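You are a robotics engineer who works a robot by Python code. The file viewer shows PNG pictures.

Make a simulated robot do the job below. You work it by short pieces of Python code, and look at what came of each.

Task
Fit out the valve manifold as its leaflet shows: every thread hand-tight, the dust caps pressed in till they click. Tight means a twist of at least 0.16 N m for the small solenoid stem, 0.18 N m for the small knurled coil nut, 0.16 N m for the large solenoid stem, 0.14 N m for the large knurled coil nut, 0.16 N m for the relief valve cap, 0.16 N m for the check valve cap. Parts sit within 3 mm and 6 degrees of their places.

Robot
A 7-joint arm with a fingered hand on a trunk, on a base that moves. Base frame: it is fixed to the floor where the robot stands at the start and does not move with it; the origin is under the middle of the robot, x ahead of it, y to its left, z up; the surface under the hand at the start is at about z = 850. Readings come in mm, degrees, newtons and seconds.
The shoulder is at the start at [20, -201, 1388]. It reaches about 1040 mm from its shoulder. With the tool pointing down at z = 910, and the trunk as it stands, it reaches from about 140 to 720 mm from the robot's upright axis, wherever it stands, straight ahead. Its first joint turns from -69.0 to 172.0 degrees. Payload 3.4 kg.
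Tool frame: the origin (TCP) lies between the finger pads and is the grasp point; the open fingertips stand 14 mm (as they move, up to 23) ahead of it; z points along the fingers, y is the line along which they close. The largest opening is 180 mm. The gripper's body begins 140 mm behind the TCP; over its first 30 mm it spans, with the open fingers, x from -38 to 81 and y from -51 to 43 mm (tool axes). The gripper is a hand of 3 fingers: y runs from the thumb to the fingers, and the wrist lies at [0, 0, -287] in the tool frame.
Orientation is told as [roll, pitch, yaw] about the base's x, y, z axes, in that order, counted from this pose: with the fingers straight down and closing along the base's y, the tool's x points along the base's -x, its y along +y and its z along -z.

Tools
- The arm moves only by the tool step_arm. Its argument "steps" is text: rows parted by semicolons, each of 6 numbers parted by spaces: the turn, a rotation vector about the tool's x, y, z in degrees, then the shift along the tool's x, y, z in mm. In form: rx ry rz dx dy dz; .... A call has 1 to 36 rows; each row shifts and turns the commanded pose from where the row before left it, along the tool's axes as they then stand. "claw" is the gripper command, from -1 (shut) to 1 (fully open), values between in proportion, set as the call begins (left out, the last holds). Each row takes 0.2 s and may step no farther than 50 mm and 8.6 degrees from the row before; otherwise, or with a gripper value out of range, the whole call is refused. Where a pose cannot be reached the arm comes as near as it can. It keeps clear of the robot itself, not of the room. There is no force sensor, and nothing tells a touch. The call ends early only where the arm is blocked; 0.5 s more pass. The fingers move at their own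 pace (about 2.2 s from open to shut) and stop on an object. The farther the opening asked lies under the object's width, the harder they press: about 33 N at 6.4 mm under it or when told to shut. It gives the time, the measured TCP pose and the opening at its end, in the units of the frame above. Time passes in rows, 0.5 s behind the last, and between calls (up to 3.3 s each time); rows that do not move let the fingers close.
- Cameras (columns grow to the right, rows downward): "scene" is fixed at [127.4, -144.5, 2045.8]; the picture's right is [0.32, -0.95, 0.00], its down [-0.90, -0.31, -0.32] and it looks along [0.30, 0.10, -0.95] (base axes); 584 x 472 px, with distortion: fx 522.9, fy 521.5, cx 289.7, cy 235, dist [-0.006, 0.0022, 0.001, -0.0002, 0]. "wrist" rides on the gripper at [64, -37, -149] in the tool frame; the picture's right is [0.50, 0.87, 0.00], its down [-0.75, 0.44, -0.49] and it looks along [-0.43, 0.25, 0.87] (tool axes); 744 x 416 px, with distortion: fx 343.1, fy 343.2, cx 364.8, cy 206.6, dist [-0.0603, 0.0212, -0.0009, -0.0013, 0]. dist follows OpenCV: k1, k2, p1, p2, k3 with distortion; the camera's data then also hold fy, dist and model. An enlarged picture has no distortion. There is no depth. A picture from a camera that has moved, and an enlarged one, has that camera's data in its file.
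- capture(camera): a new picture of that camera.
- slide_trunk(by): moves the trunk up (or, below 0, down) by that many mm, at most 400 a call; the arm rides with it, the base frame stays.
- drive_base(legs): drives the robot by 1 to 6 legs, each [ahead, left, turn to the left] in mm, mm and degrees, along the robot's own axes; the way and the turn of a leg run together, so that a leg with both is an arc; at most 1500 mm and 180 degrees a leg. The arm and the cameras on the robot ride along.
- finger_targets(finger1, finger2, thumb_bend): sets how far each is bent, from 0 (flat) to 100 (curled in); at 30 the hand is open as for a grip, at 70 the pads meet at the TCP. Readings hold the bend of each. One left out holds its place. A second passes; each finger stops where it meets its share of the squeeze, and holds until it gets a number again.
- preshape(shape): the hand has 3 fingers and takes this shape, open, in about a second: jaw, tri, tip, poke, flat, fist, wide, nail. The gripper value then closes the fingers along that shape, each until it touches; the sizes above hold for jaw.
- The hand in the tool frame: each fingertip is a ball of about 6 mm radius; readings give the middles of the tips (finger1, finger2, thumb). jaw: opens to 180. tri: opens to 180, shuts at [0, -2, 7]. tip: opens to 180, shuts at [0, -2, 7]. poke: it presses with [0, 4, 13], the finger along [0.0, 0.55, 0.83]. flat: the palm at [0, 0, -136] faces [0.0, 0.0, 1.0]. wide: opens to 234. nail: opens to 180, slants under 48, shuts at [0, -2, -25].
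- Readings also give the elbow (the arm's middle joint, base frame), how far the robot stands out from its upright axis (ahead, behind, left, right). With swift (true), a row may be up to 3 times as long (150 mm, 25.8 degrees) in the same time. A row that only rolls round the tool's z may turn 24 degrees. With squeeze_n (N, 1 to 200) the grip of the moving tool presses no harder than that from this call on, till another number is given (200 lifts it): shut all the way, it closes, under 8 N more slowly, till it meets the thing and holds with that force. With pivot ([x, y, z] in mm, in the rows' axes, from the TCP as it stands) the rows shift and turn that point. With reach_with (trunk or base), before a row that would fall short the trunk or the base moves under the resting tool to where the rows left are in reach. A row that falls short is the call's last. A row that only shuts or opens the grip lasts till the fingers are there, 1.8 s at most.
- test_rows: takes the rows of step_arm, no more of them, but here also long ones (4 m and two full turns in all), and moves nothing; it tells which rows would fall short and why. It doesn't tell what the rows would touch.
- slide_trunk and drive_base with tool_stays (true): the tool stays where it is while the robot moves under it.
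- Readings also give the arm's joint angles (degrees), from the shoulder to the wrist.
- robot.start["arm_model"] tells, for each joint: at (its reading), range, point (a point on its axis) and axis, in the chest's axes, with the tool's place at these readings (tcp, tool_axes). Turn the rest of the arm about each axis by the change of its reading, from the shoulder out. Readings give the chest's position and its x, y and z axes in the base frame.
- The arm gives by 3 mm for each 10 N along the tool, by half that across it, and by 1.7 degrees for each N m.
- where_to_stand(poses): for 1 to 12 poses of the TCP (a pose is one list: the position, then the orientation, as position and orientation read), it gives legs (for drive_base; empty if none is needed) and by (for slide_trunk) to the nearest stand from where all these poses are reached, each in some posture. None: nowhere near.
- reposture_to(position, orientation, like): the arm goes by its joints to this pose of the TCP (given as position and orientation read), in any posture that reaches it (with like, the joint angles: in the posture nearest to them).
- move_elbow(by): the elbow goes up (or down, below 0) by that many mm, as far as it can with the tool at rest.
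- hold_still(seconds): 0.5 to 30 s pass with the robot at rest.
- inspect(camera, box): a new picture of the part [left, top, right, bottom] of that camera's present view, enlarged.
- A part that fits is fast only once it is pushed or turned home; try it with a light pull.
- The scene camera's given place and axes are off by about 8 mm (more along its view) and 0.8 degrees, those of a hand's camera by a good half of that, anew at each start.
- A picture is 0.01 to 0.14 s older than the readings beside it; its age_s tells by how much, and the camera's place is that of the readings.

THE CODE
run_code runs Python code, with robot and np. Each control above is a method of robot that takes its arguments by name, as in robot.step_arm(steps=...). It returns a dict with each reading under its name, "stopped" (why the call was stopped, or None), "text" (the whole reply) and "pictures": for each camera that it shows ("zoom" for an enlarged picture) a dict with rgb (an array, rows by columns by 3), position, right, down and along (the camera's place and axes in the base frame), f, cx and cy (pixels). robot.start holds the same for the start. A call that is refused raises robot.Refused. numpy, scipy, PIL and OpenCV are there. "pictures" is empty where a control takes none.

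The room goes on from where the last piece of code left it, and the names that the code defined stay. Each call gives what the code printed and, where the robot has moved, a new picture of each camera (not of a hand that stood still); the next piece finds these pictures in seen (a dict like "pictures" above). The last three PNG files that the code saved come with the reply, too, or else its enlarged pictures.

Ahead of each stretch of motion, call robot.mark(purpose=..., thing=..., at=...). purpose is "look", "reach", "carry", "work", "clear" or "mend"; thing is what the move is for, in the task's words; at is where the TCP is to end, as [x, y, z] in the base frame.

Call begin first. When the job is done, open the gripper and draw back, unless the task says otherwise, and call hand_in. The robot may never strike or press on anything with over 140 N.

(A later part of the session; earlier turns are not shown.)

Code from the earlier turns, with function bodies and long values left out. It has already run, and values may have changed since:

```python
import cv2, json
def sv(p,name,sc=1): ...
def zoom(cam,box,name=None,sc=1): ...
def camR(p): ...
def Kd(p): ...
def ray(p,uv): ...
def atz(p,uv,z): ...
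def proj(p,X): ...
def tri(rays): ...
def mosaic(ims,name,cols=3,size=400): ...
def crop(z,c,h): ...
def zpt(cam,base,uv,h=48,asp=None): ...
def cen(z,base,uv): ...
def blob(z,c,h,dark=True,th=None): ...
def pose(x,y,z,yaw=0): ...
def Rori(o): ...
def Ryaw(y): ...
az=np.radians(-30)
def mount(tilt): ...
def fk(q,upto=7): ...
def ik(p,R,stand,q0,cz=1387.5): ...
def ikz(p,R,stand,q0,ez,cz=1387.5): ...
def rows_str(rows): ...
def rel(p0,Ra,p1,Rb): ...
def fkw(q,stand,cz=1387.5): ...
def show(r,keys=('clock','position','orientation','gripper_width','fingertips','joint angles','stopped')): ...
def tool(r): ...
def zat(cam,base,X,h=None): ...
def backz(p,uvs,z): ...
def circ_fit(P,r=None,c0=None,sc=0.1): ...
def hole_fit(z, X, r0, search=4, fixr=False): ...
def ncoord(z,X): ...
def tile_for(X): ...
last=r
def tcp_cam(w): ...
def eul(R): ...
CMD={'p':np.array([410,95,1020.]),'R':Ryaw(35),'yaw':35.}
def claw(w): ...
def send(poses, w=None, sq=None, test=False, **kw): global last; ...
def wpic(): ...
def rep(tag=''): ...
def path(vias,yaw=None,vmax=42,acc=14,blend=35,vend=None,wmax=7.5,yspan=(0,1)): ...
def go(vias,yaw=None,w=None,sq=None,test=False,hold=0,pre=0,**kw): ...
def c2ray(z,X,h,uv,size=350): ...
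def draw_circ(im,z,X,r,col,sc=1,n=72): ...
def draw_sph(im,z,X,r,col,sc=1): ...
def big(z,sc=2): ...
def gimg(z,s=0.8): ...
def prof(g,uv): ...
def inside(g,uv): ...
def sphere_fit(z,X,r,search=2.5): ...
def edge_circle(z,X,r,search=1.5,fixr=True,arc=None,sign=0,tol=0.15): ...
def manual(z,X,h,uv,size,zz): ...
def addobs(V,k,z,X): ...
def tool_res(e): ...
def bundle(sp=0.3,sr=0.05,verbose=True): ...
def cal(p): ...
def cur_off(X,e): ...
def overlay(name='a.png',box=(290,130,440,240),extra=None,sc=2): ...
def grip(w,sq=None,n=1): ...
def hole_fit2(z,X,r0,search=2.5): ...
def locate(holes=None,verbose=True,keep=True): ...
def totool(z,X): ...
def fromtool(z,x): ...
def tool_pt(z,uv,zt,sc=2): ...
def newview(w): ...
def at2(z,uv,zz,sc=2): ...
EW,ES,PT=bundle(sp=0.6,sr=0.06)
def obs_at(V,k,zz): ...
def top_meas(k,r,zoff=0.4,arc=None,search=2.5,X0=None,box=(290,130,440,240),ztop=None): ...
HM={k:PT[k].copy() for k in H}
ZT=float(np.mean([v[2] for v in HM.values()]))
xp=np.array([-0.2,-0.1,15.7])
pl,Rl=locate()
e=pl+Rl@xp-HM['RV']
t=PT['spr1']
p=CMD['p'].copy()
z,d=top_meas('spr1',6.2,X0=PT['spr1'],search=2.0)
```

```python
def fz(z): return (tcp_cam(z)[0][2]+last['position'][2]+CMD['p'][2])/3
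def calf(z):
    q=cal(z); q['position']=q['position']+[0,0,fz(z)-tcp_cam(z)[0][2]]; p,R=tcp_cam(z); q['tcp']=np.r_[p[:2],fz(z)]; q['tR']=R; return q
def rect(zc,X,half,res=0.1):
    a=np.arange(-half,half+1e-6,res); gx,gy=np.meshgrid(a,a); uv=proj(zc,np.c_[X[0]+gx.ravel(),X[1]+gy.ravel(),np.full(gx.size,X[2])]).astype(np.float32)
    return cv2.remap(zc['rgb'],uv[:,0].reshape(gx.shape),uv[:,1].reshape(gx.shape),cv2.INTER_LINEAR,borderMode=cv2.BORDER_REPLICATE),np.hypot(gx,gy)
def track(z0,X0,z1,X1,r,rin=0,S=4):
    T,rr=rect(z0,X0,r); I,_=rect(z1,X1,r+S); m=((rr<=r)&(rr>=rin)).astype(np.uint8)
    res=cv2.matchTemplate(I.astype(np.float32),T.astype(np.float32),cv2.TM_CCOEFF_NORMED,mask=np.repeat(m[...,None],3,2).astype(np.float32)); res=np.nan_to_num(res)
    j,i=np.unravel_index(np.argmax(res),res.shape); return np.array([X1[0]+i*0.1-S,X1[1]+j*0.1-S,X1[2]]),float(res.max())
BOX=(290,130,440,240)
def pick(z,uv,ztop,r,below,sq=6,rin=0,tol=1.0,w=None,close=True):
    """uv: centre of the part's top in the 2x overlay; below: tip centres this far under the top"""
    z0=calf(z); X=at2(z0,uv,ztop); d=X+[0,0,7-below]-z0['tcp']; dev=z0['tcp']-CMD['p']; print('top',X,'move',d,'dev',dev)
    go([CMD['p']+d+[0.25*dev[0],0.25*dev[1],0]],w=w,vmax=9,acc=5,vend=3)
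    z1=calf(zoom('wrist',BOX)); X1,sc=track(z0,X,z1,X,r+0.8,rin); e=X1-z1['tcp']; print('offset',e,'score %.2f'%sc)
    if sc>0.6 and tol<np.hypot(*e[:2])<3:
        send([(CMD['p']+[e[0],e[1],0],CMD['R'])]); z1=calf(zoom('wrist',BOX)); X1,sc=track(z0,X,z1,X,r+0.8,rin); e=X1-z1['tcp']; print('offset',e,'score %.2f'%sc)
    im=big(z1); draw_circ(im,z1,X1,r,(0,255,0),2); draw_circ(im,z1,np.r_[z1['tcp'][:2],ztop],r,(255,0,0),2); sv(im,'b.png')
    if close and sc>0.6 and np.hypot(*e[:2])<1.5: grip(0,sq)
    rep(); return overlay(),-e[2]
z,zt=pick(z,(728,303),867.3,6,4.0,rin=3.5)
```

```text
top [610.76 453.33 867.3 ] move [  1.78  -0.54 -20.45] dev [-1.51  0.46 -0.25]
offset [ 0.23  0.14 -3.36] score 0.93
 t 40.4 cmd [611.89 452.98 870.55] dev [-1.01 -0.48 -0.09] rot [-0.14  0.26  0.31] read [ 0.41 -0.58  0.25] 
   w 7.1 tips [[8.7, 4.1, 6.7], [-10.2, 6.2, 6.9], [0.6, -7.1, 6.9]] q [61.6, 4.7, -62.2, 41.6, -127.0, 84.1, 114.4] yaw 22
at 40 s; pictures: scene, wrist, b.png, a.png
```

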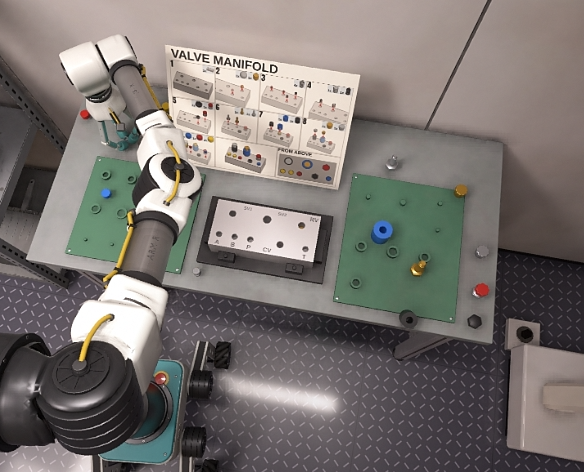

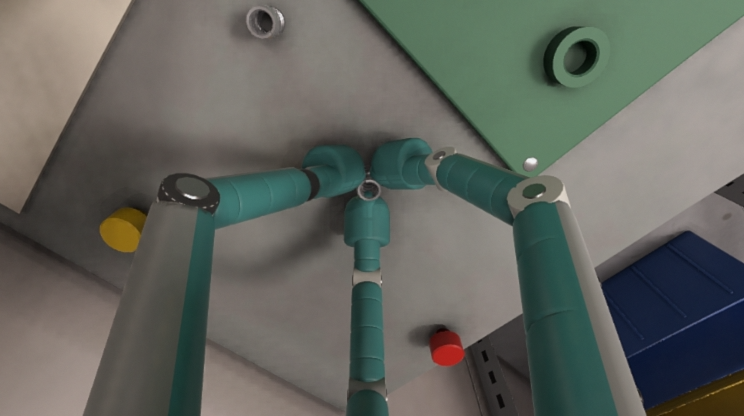

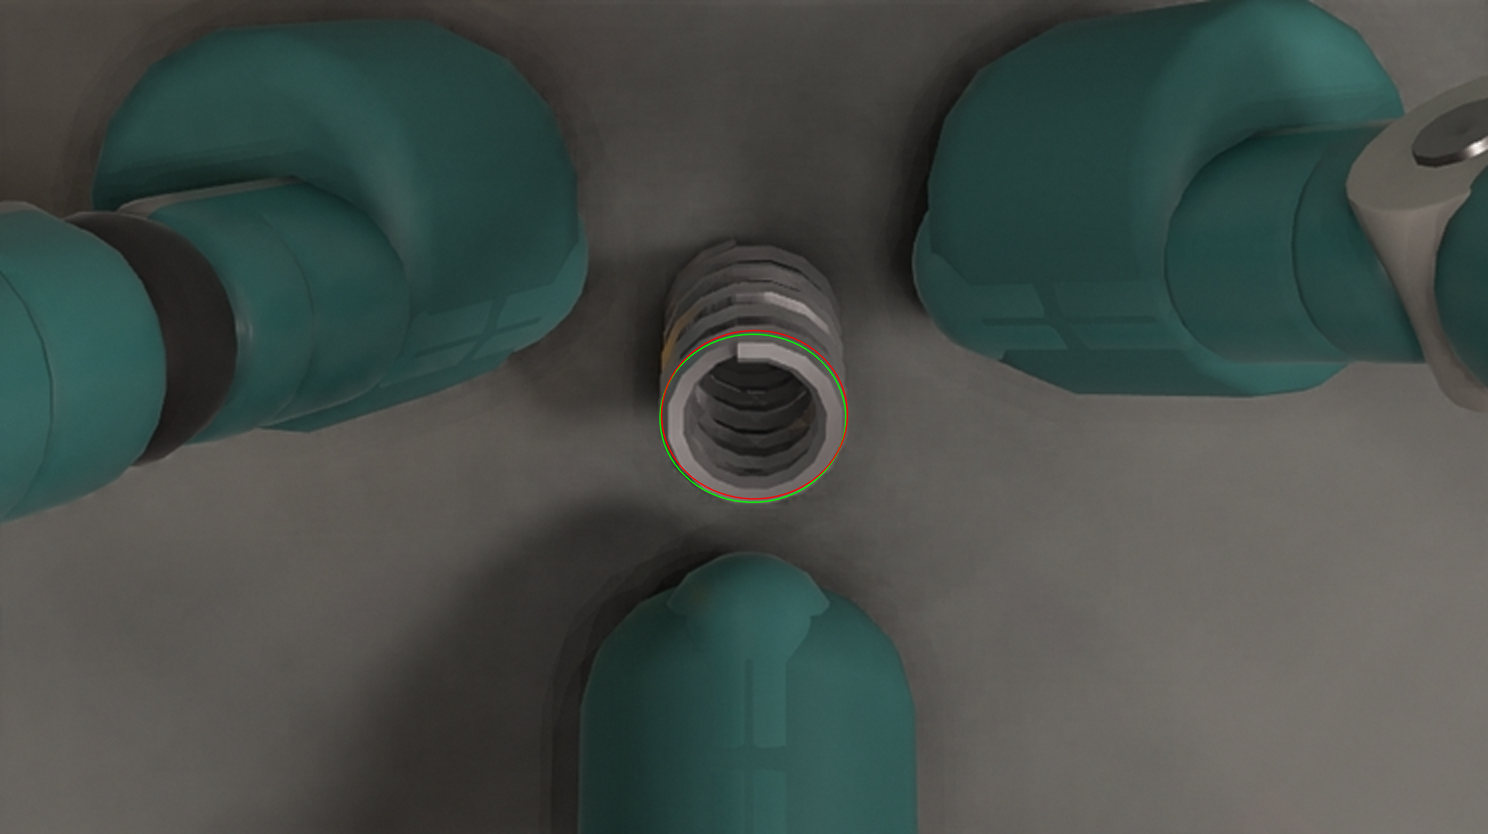

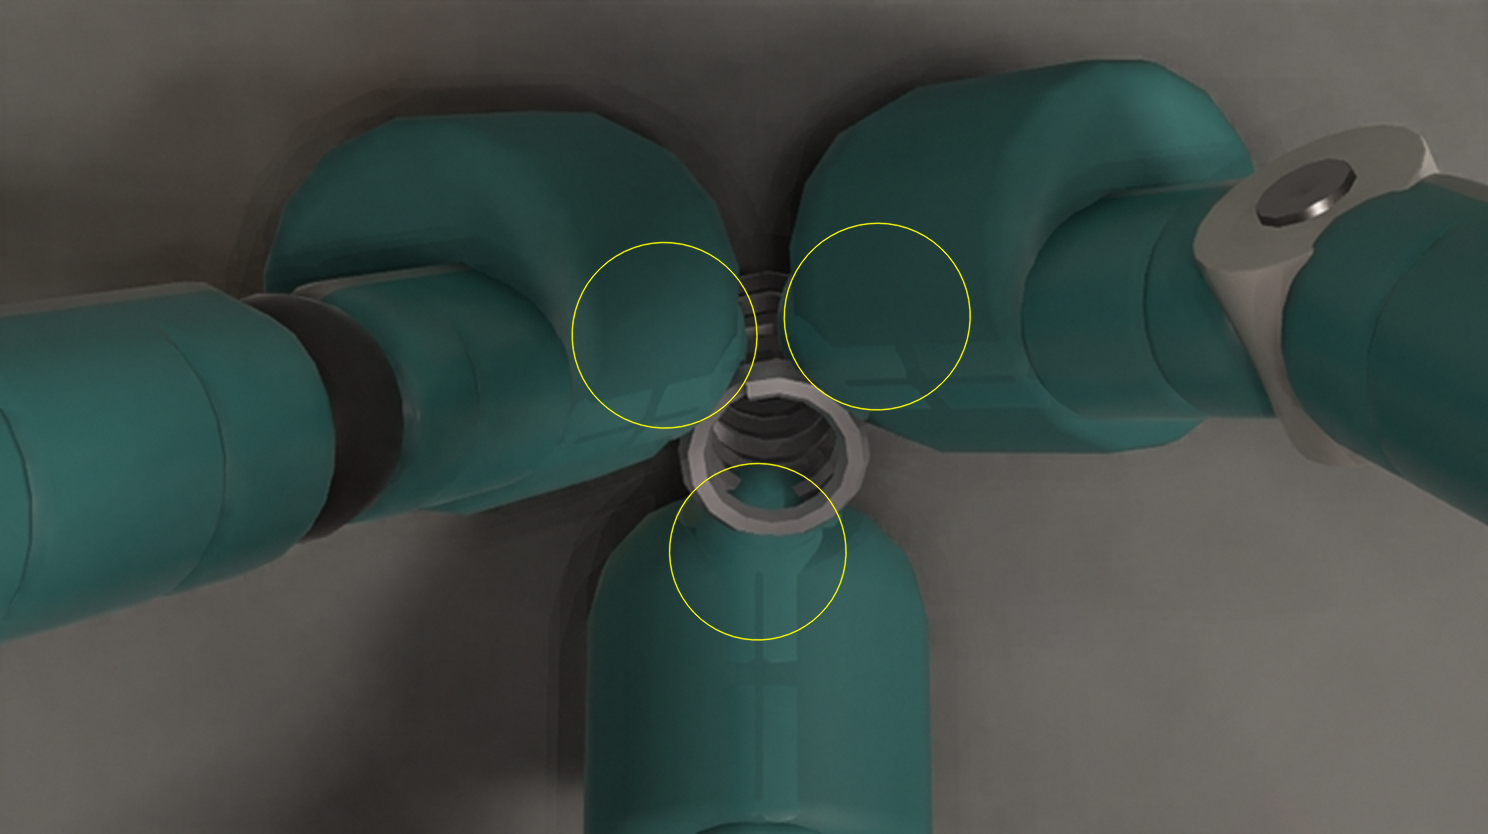

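```python
def carry_left(hole,zb,yaw,thing,via=(535,330,975),hover=6):
    t=HM[hole]; p=CMD['p'].copy()
    robot.mark(purpose='carry',thing=thing,at=[float(t[0]),float(t[1]),ZT+14])
    off=Ryaw(yaw)@np.r_[XB[:2],0]; t=t-off
    vias=[(p[0],p[1],935),via] if via else [(p[0],p[1],972)]
    go(vias+[(t[0],t[1]+3,976),(t[0],t[1],ZT+zb+hover)],yaw,blend=50,acc=10,vend=7)
    rep(); pl,Rl=locate(); return pl,Rl,overlay()
def bottom_from_edge(z,uv,zt,r):
    x=tool_pt(z,uv,zt); return x-r*np.array([np.cos(az),np.sin(az),0])
XB=bottom_from_edge(z,(768,271),20.0,6); print(XB,tool_pt(z,(774,452),3.4))
pl,Rl,z=carry_left('RV',20.4,22,'spring')
```

```text
[-1.97  2.36 20.  ] [-1.64  2.47  3.4 ]
 t 44.9 cmd [513.13 -45.61 949.11] dev [0.93 0.89 0.76] rot [-0.16  0.23  0.21] read [-0.83 -0.39  1.69] 
   w 7.1 tips [[7.7, 5.5, 6.8], [-11.4, 5.9, 7.3], [0.6, -7.1, 6.9]] q [37.4, 77.5, -50.3, 97.2, -102.0, 79.5, 99.6] yaw 22
locate {'CV': 72, 'A': 61, 'T': 90, 'SV2': 85} corr [-1.04 -0.33  0.33  0.01 -0.02  0.08] sd [0.07 0.09 0.23] cost 1.2 
   true-cmd [-0.11  0.56  1.09] rot [-0.15  0.21  0.3 ]
at 45 s; pictures: scene, wrist, a.png
```

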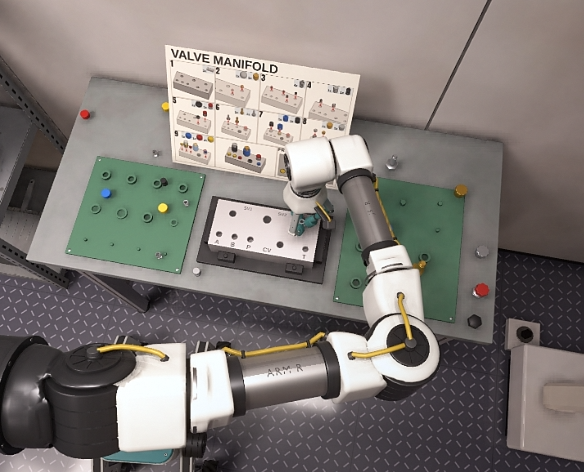

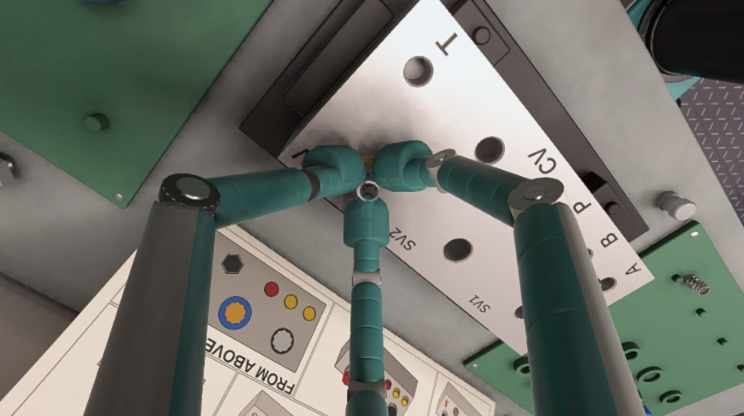

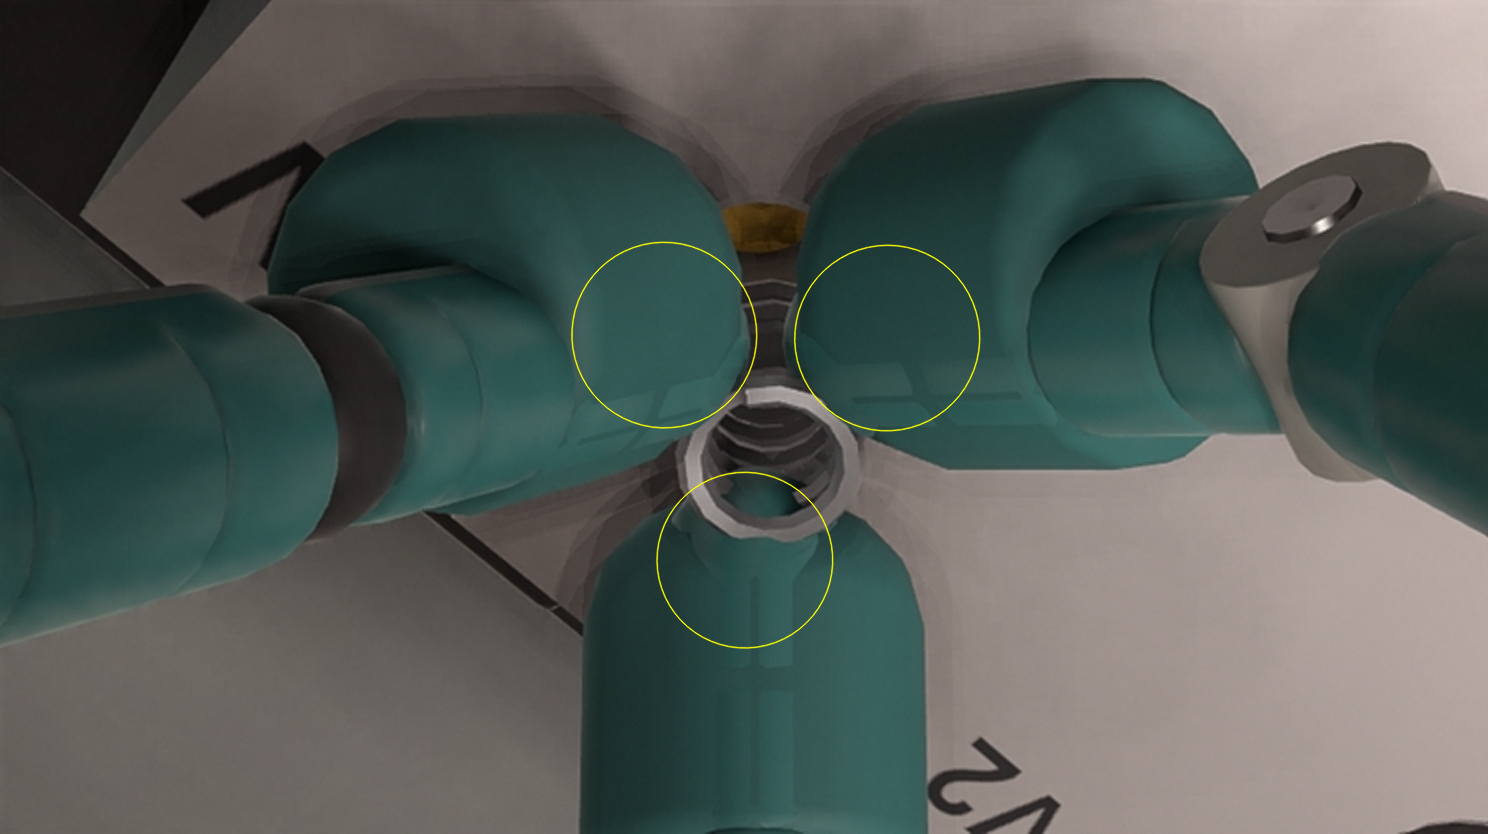

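```python
def insert(hole,XB,pl,Rl,thing,ztcp=14.3,tol=1.0,wopen=24,release=True,holes=None):
    d=HM[hole]-(pl+Rl@XB); d[2]=ZT+ztcp-pl[2]; dev=pl-CMD['p']; d[:2]+=0.25*dev[:2]; d[2]+=0.5*dev[2]; print('move',d)
    p=CMD['p'].copy(); go([p+[d[0],d[1],-3],p+d],vmax=5,acc=4,vend=3,blend=2)
    pl,Rl=locate(holes); e=pl+Rl@XB-HM[hole]; print('err',e,'tcp above top',pl[2]-ZT)
    z=overlay('b.png')
    if release and np.hypot(*e[:2])<tol and pl[2]-ZT<ztcp+1.5:
        robot.mark(purpose='clear',thing=thing,at=[float(a) for a in CMD['p']]); grip(wopen); z=overlay()
    rep(); return pl,Rl,z
XB=bottom_from_edge(z,(772,280),20.0,6); print(XB,tool_pt(z,(769,461),3.4))
pl,Rl,z=insert('RV',XB,pl,Rl,'spring',tol=1.2)
```

```text
[-2.4   2.92 20.  ] [-2.36  2.5   3.4 ]
move [ -0.03  -1.06 -12.64]
locate {'CV': 54, 'A': 71, 'B': 46, 'T': 90, 'SV2': 81} corr [ 0.35  0.23 -0.46  0.01  0.    0.07] sd [0.06 0.09 0.23] cost 3.2 
   true-cmd [-0.73  1.08  0.13] rot [-0.16  0.23  0.33]
err [-0.66  0.65 -6.13] tcp above top 13.887496035213417
 t 47.3 cmd [513.1  -46.67 936.46] dev [-1.05  0.43  0.39] rot [-0.17  0.22  0.25] read [ 0.1  -0.33  0.94] 
   w 25.4 tips [[14.8, 9.7, 6.2], [-16.2, 9.8, 6.9], [0.3, -18.2, 6.9]] q [36.4, 77.0, -50.8, 96.5, -102.6, 78.0, 99.4] yaw 22
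at 47 s; pictures: scene, wrist, b.png, a.png
```

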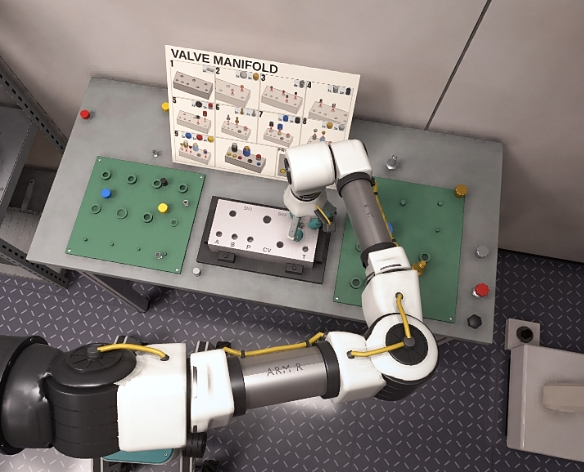

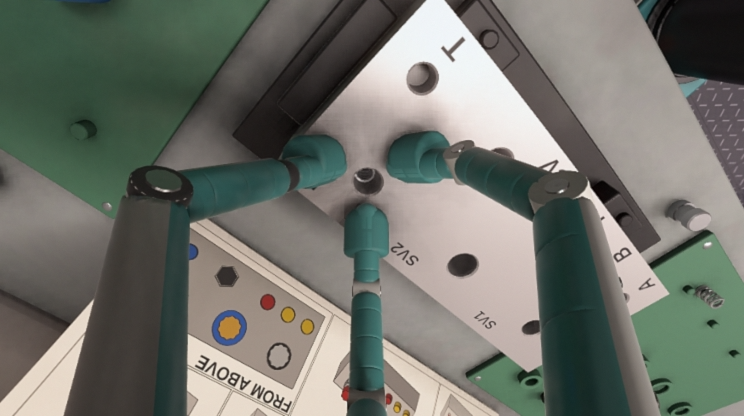

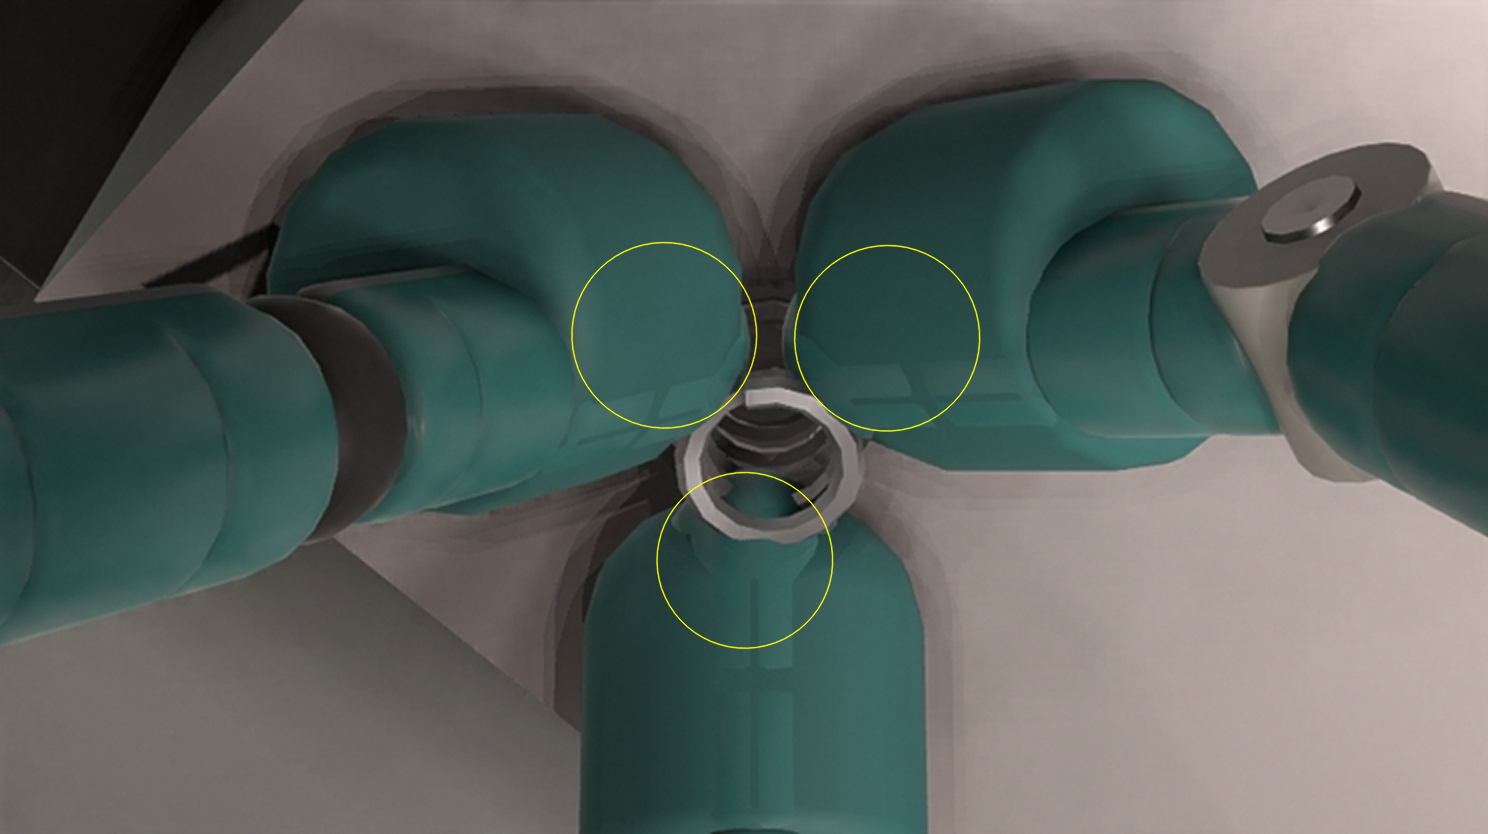

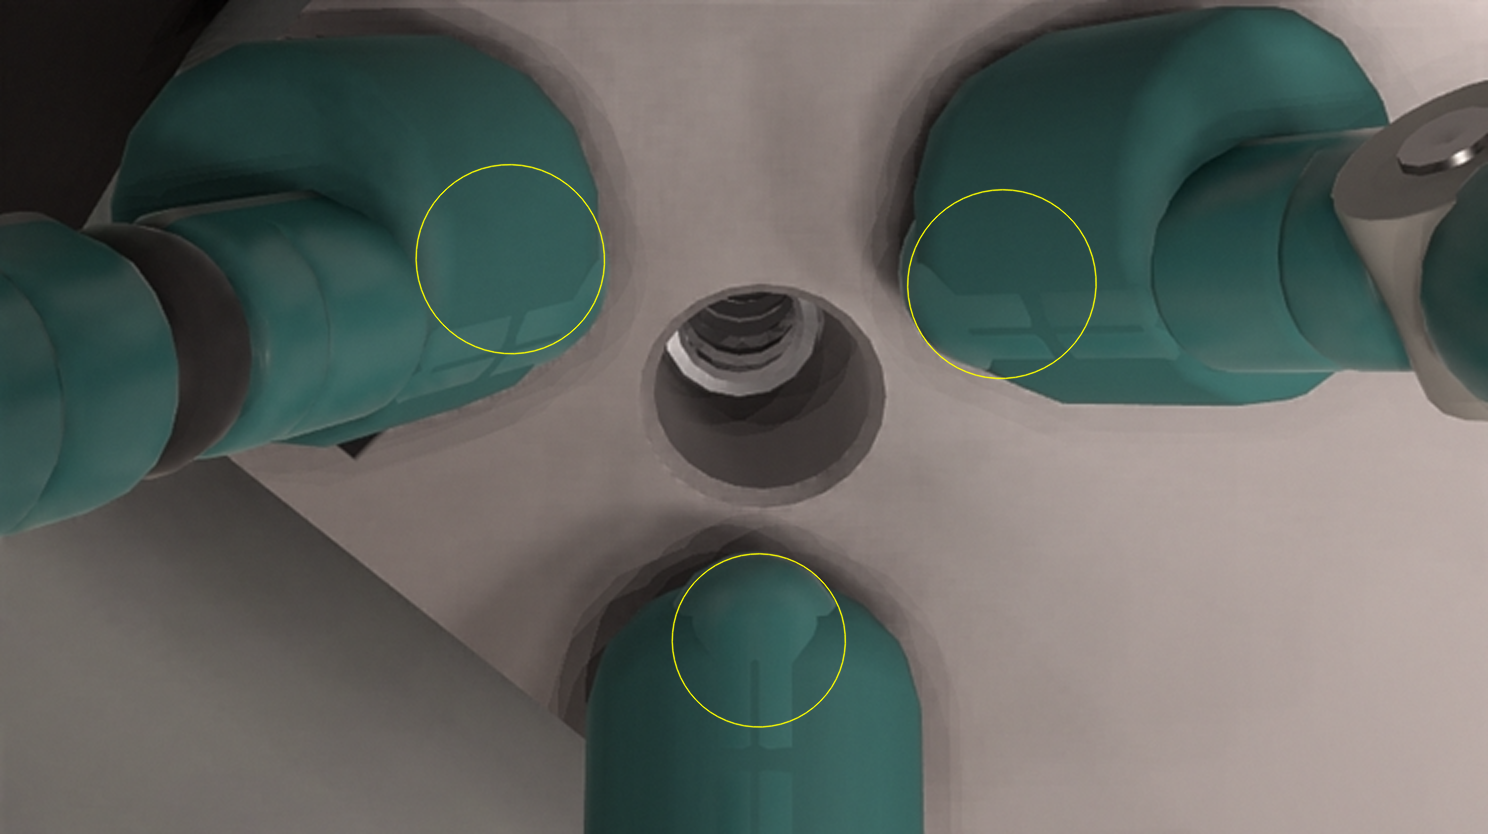

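```python
t=PT['spr2']; p=CMD['p'].copy()
robot.mark(purpose='reach',thing='spring',at=[float(t[0]),float(t[1]),871])
go([(p[0],p[1],968),(525,320,968),(t[0],t[1]+2,930),(t[0],t[1],891)],-10,blend=55,acc=12,vend=7,yspan=(0,0.75))
w=rep(); z=overlay()
```

```text
t 51.1 cmd [599.92 371.49 891.  ] dev [-0.1  -0.64  1.11] rot [0.12 0.2  0.02] read [-0.62 -0.89  1.2 ] 
   w 25.4 tips [[14.8, 9.7, 6.2], [-16.2, 9.8, 6.9], [0.3, -18.2, 6.9]] q [56.7, 18.4, -58.3, 62.1, -126.7, 90.7, 149.2] yaw -10
at 51 s; pictures: scene, wrist, a.png
```

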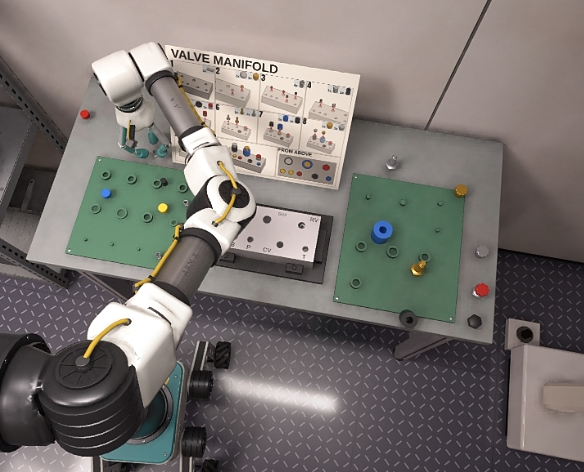

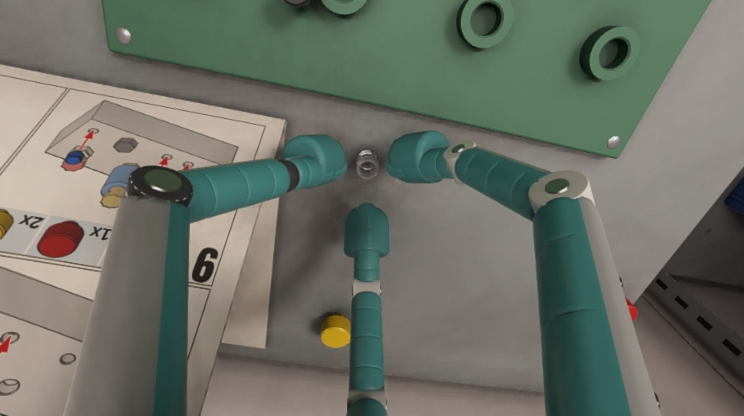

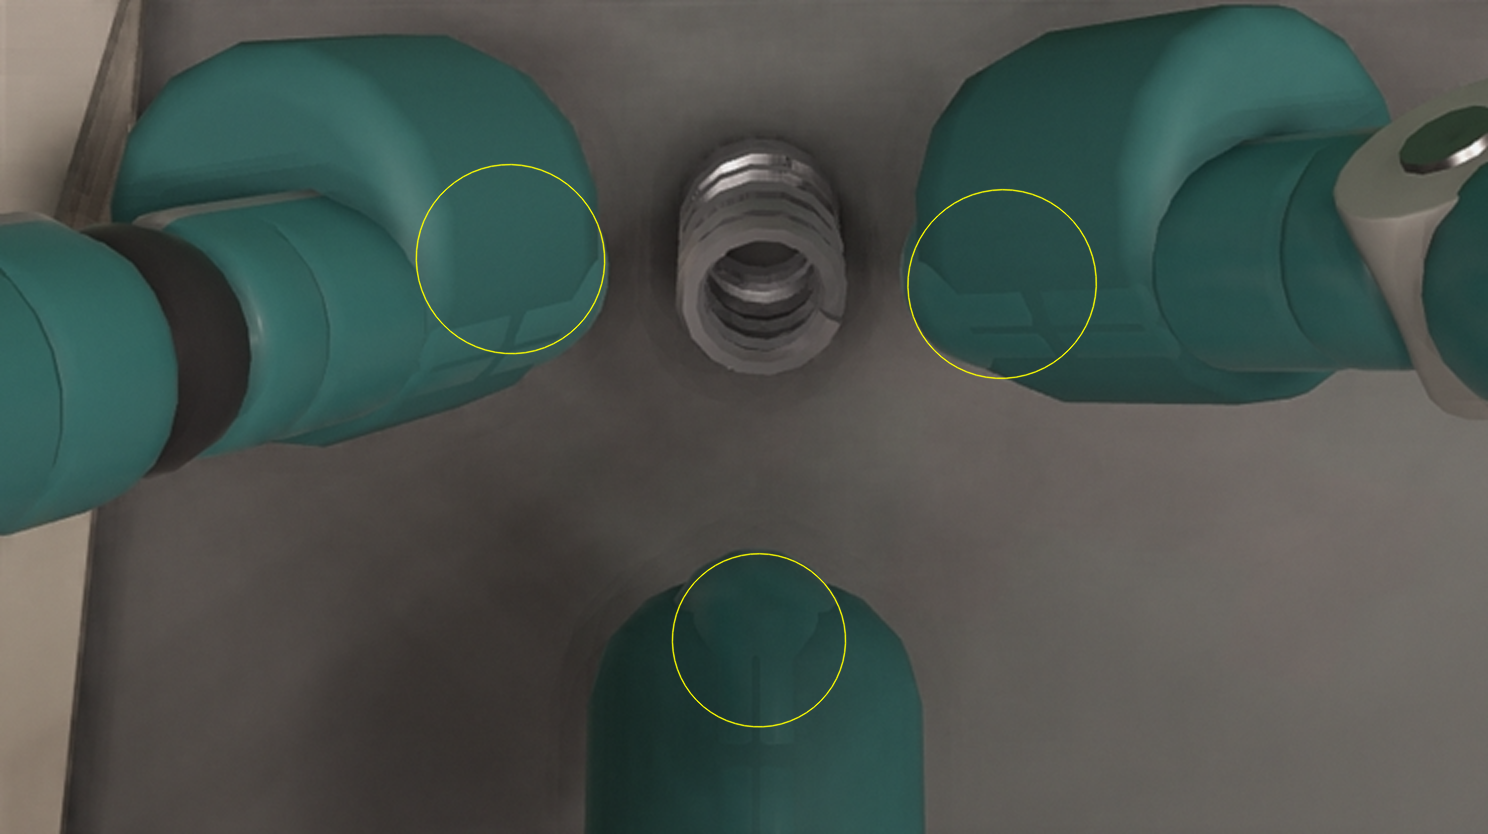

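```python
wc=cal(w); print('leaflet corners',atz(wc,(284,119),851),atz(wc,(266,348),851))
ZY=cal(zat('wrist',wc,PT['ycap2'])); WY=w
z,zt=pick(z,(761,296),867.5,6,4.0,sq=4,rin=3.5)
```

```text
leaflet corners [594.46 320.68 851.  ] [786.15 350.94 851.  ]
top [600.07 371.69 867.5 ] move [  0.25   0.83 -21.27] dev [-0.1  -0.64  0.77]
offset [ 0.3  -0.25 -1.9 ] score 0.81
 t 53.9 cmd [600.15 372.16 869.73] dev [-1.01 -0.59 -0.92] rot [0.2  0.15 0.04] read [-0.15 -1.46  0.27] 
   w 10.5 tips [[7.9, 4.0, 7.5], [-8.9, 4.6, 6.5], [0.1, -11.0, 6.3]] q [55.6, 17.6, -58.7, 59.9, -127.5, 88.3, 148.4] yaw -10
at 54 s; pictures: scene, wrist, b.png, a.png
```

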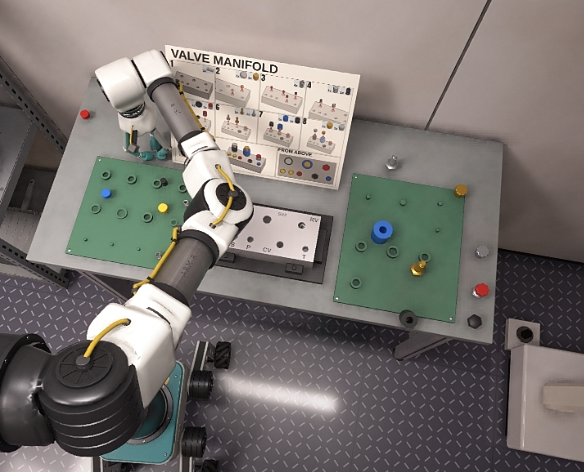

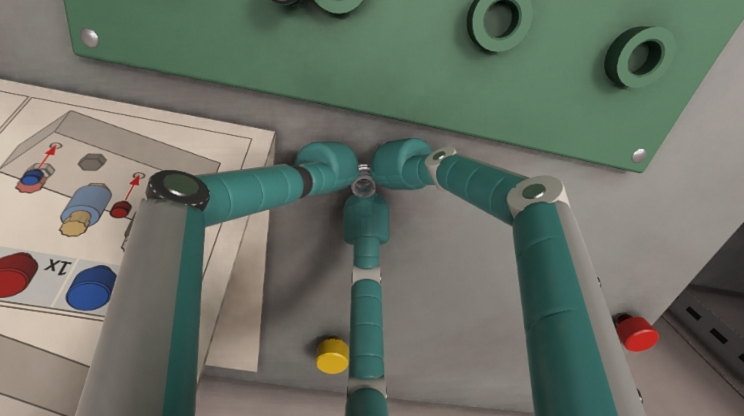

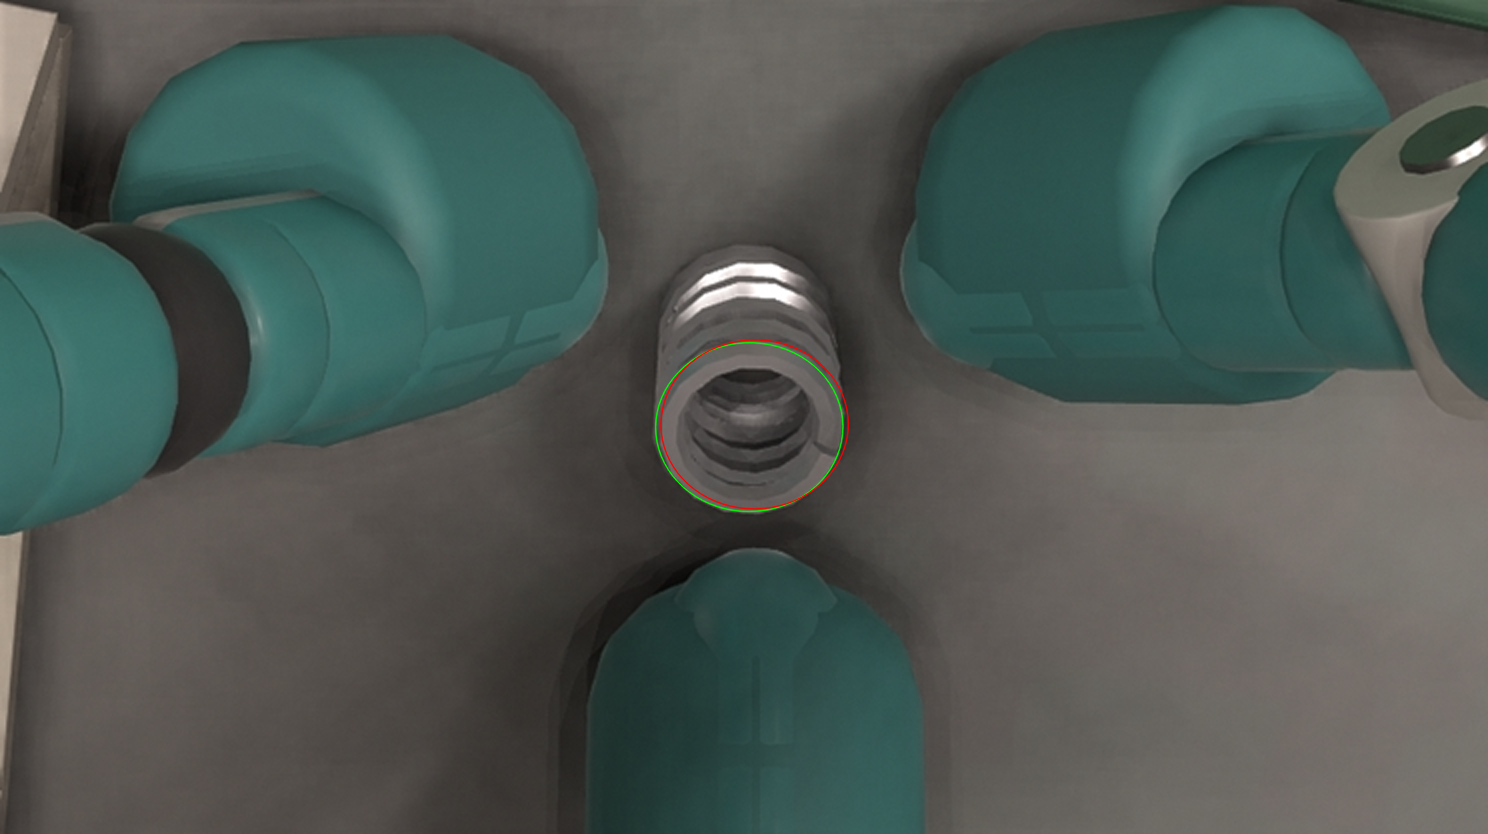

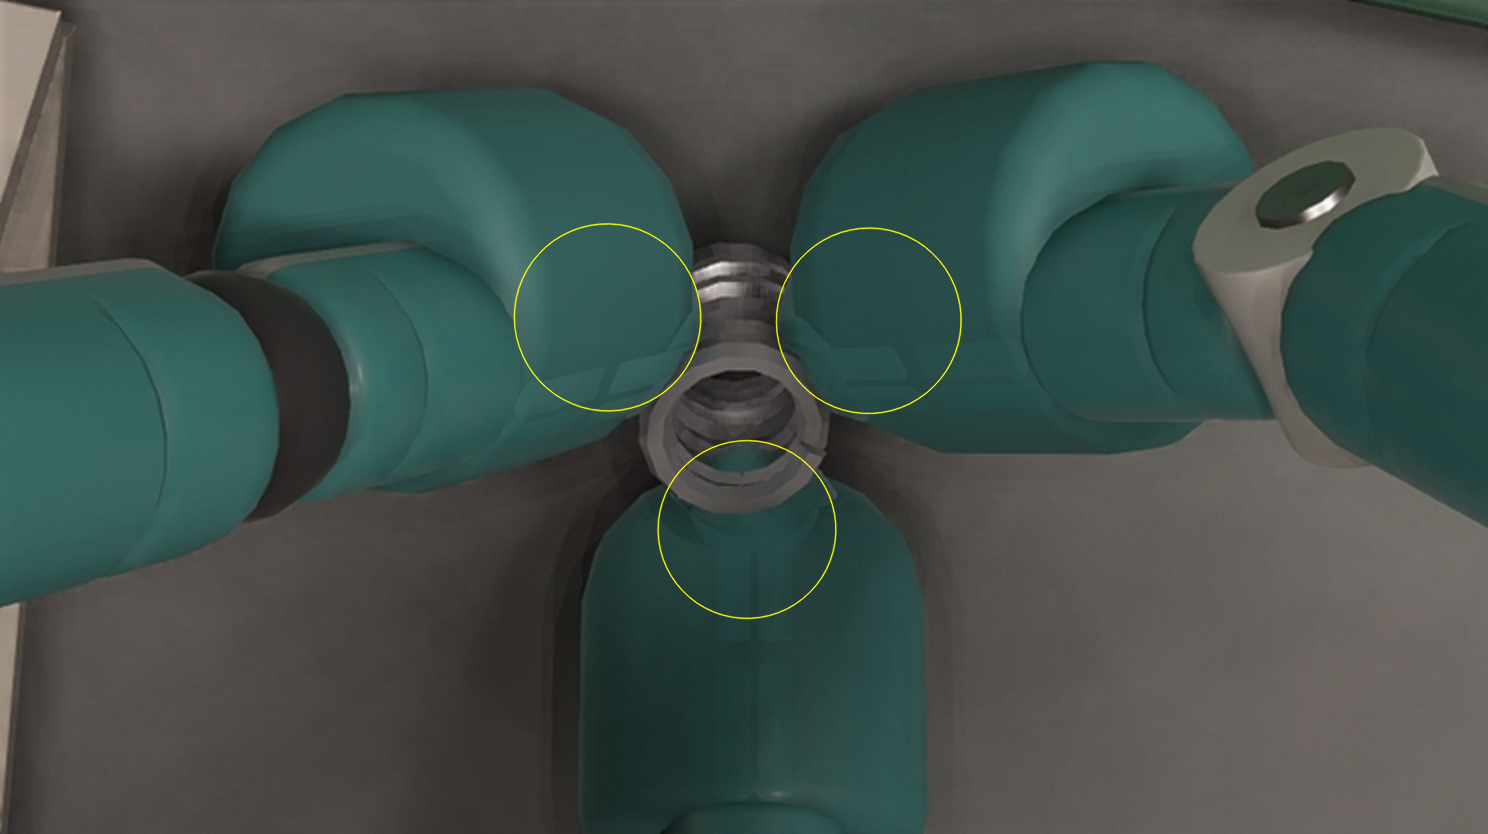

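```python
XB=bottom_from_edge(z,(740,243),18.7,6); print(XB,tool_pt(z,(735,428),2.0))
pl,Rl,z=carry_left('CV',19,15,'spring',via=(520,315,975))
```

```text
[-0.69 -0.64 18.7 ] [-0.82 -0.94  2.  ]
 t 57.9 cmd [453.96 -10.57 947.71] dev [ 0.94 -1.41 -0.33] rot [ 0.08  0.21 -0.12] read [ 0.44 -1.53 -0.01] 
   w 10.6 tips [[7.9, 4.0, 7.5], [-8.9, 4.6, 6.5], [0.6, -11.2, 7.3]] q [33.5, 80.9, -50.8, 109.1, -103.1, 76.8, 116.8] yaw 15
locate {'P': 88, 'B': 82, 'SV1': 71, 'T': 77} corr [-0.78  0.53 -0.04  0.04 -0.03 -0.02] sd [0.08 0.07 0.16] cost 0.6 
   true-cmd [ 0.16 -0.87 -0.37] rot [ 0.12  0.18 -0.14]
at 58 s; pictures: scene, wrist, a.png
```

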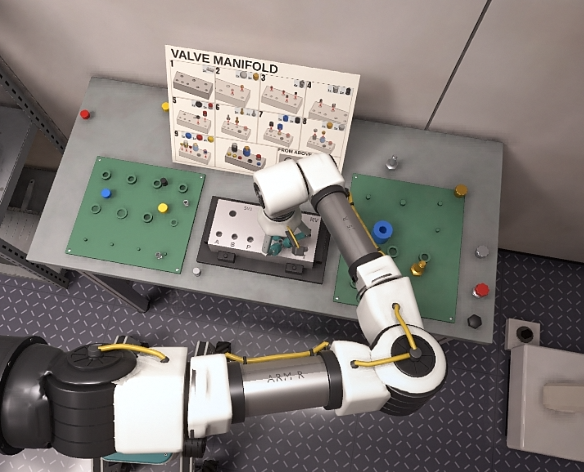

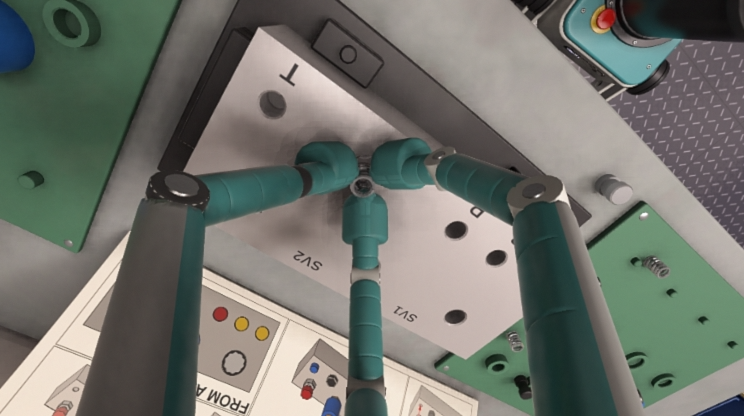

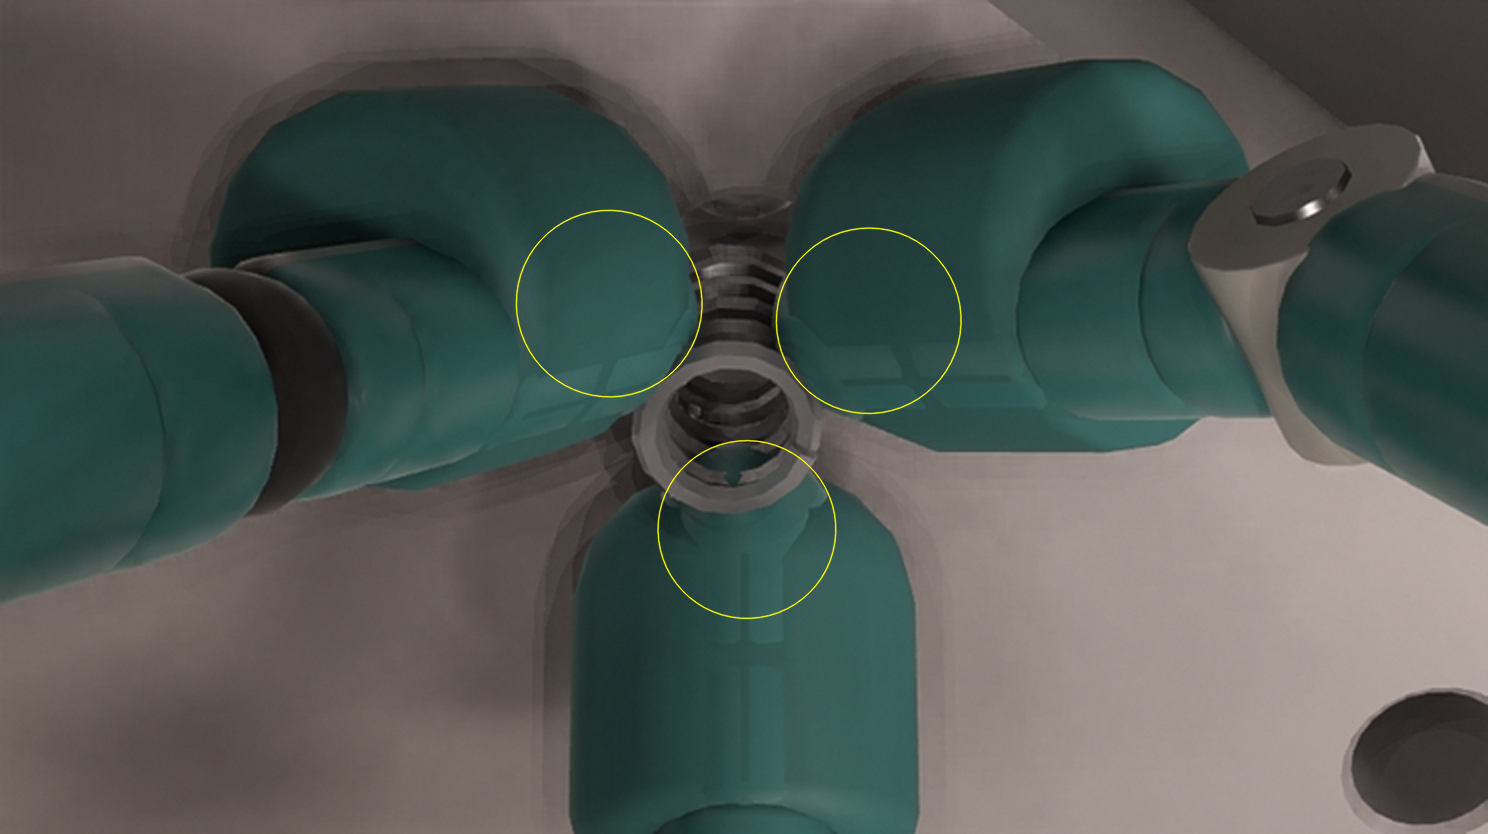

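```python
XB=bottom_from_edge(z,(735,243),18.7,6); print(XB,tool_pt(z,(728,427),2.0))
pl,Rl,z=insert('CV',XB,pl,Rl,'spring',tol=1.2)
```

```text
[-0.86 -0.94 18.7 ] [-0.98 -1.37  2.  ]
move [ -0.3    0.86 -10.52]
locate {'P': 82, 'B': 78, 'SV1': 76, 'T': 79} corr [-0.95  1.63 -0.68 -0.02  0.01  0.07] sd [0.07 0.07 0.15] cost 1.7 
   true-cmd [-0.31 -0.49  0.57] rot [ 0.12  0.22 -0.18]
err [-0.44  0.16 -3.66] tcp above top 15.049531639014276
 t 60.2 cmd [453.66  -9.7  937.19] dev [ 0.55 -2.09  1.35] rot [ 0.15  0.21 -0.23] read [-0.36 -0.8   1.31] 
   w 25.1 tips [[16.1, 9.1, 6.9], [-16.8, 8.9, 7.3], [-0.1, -17.5, 7.2]] q [32.9, 80.3, -51.3, 108.7, -104.0, 76.0, 117.1] yaw 15
at 60 s; pictures: scene, wrist, b.png, a.png
```

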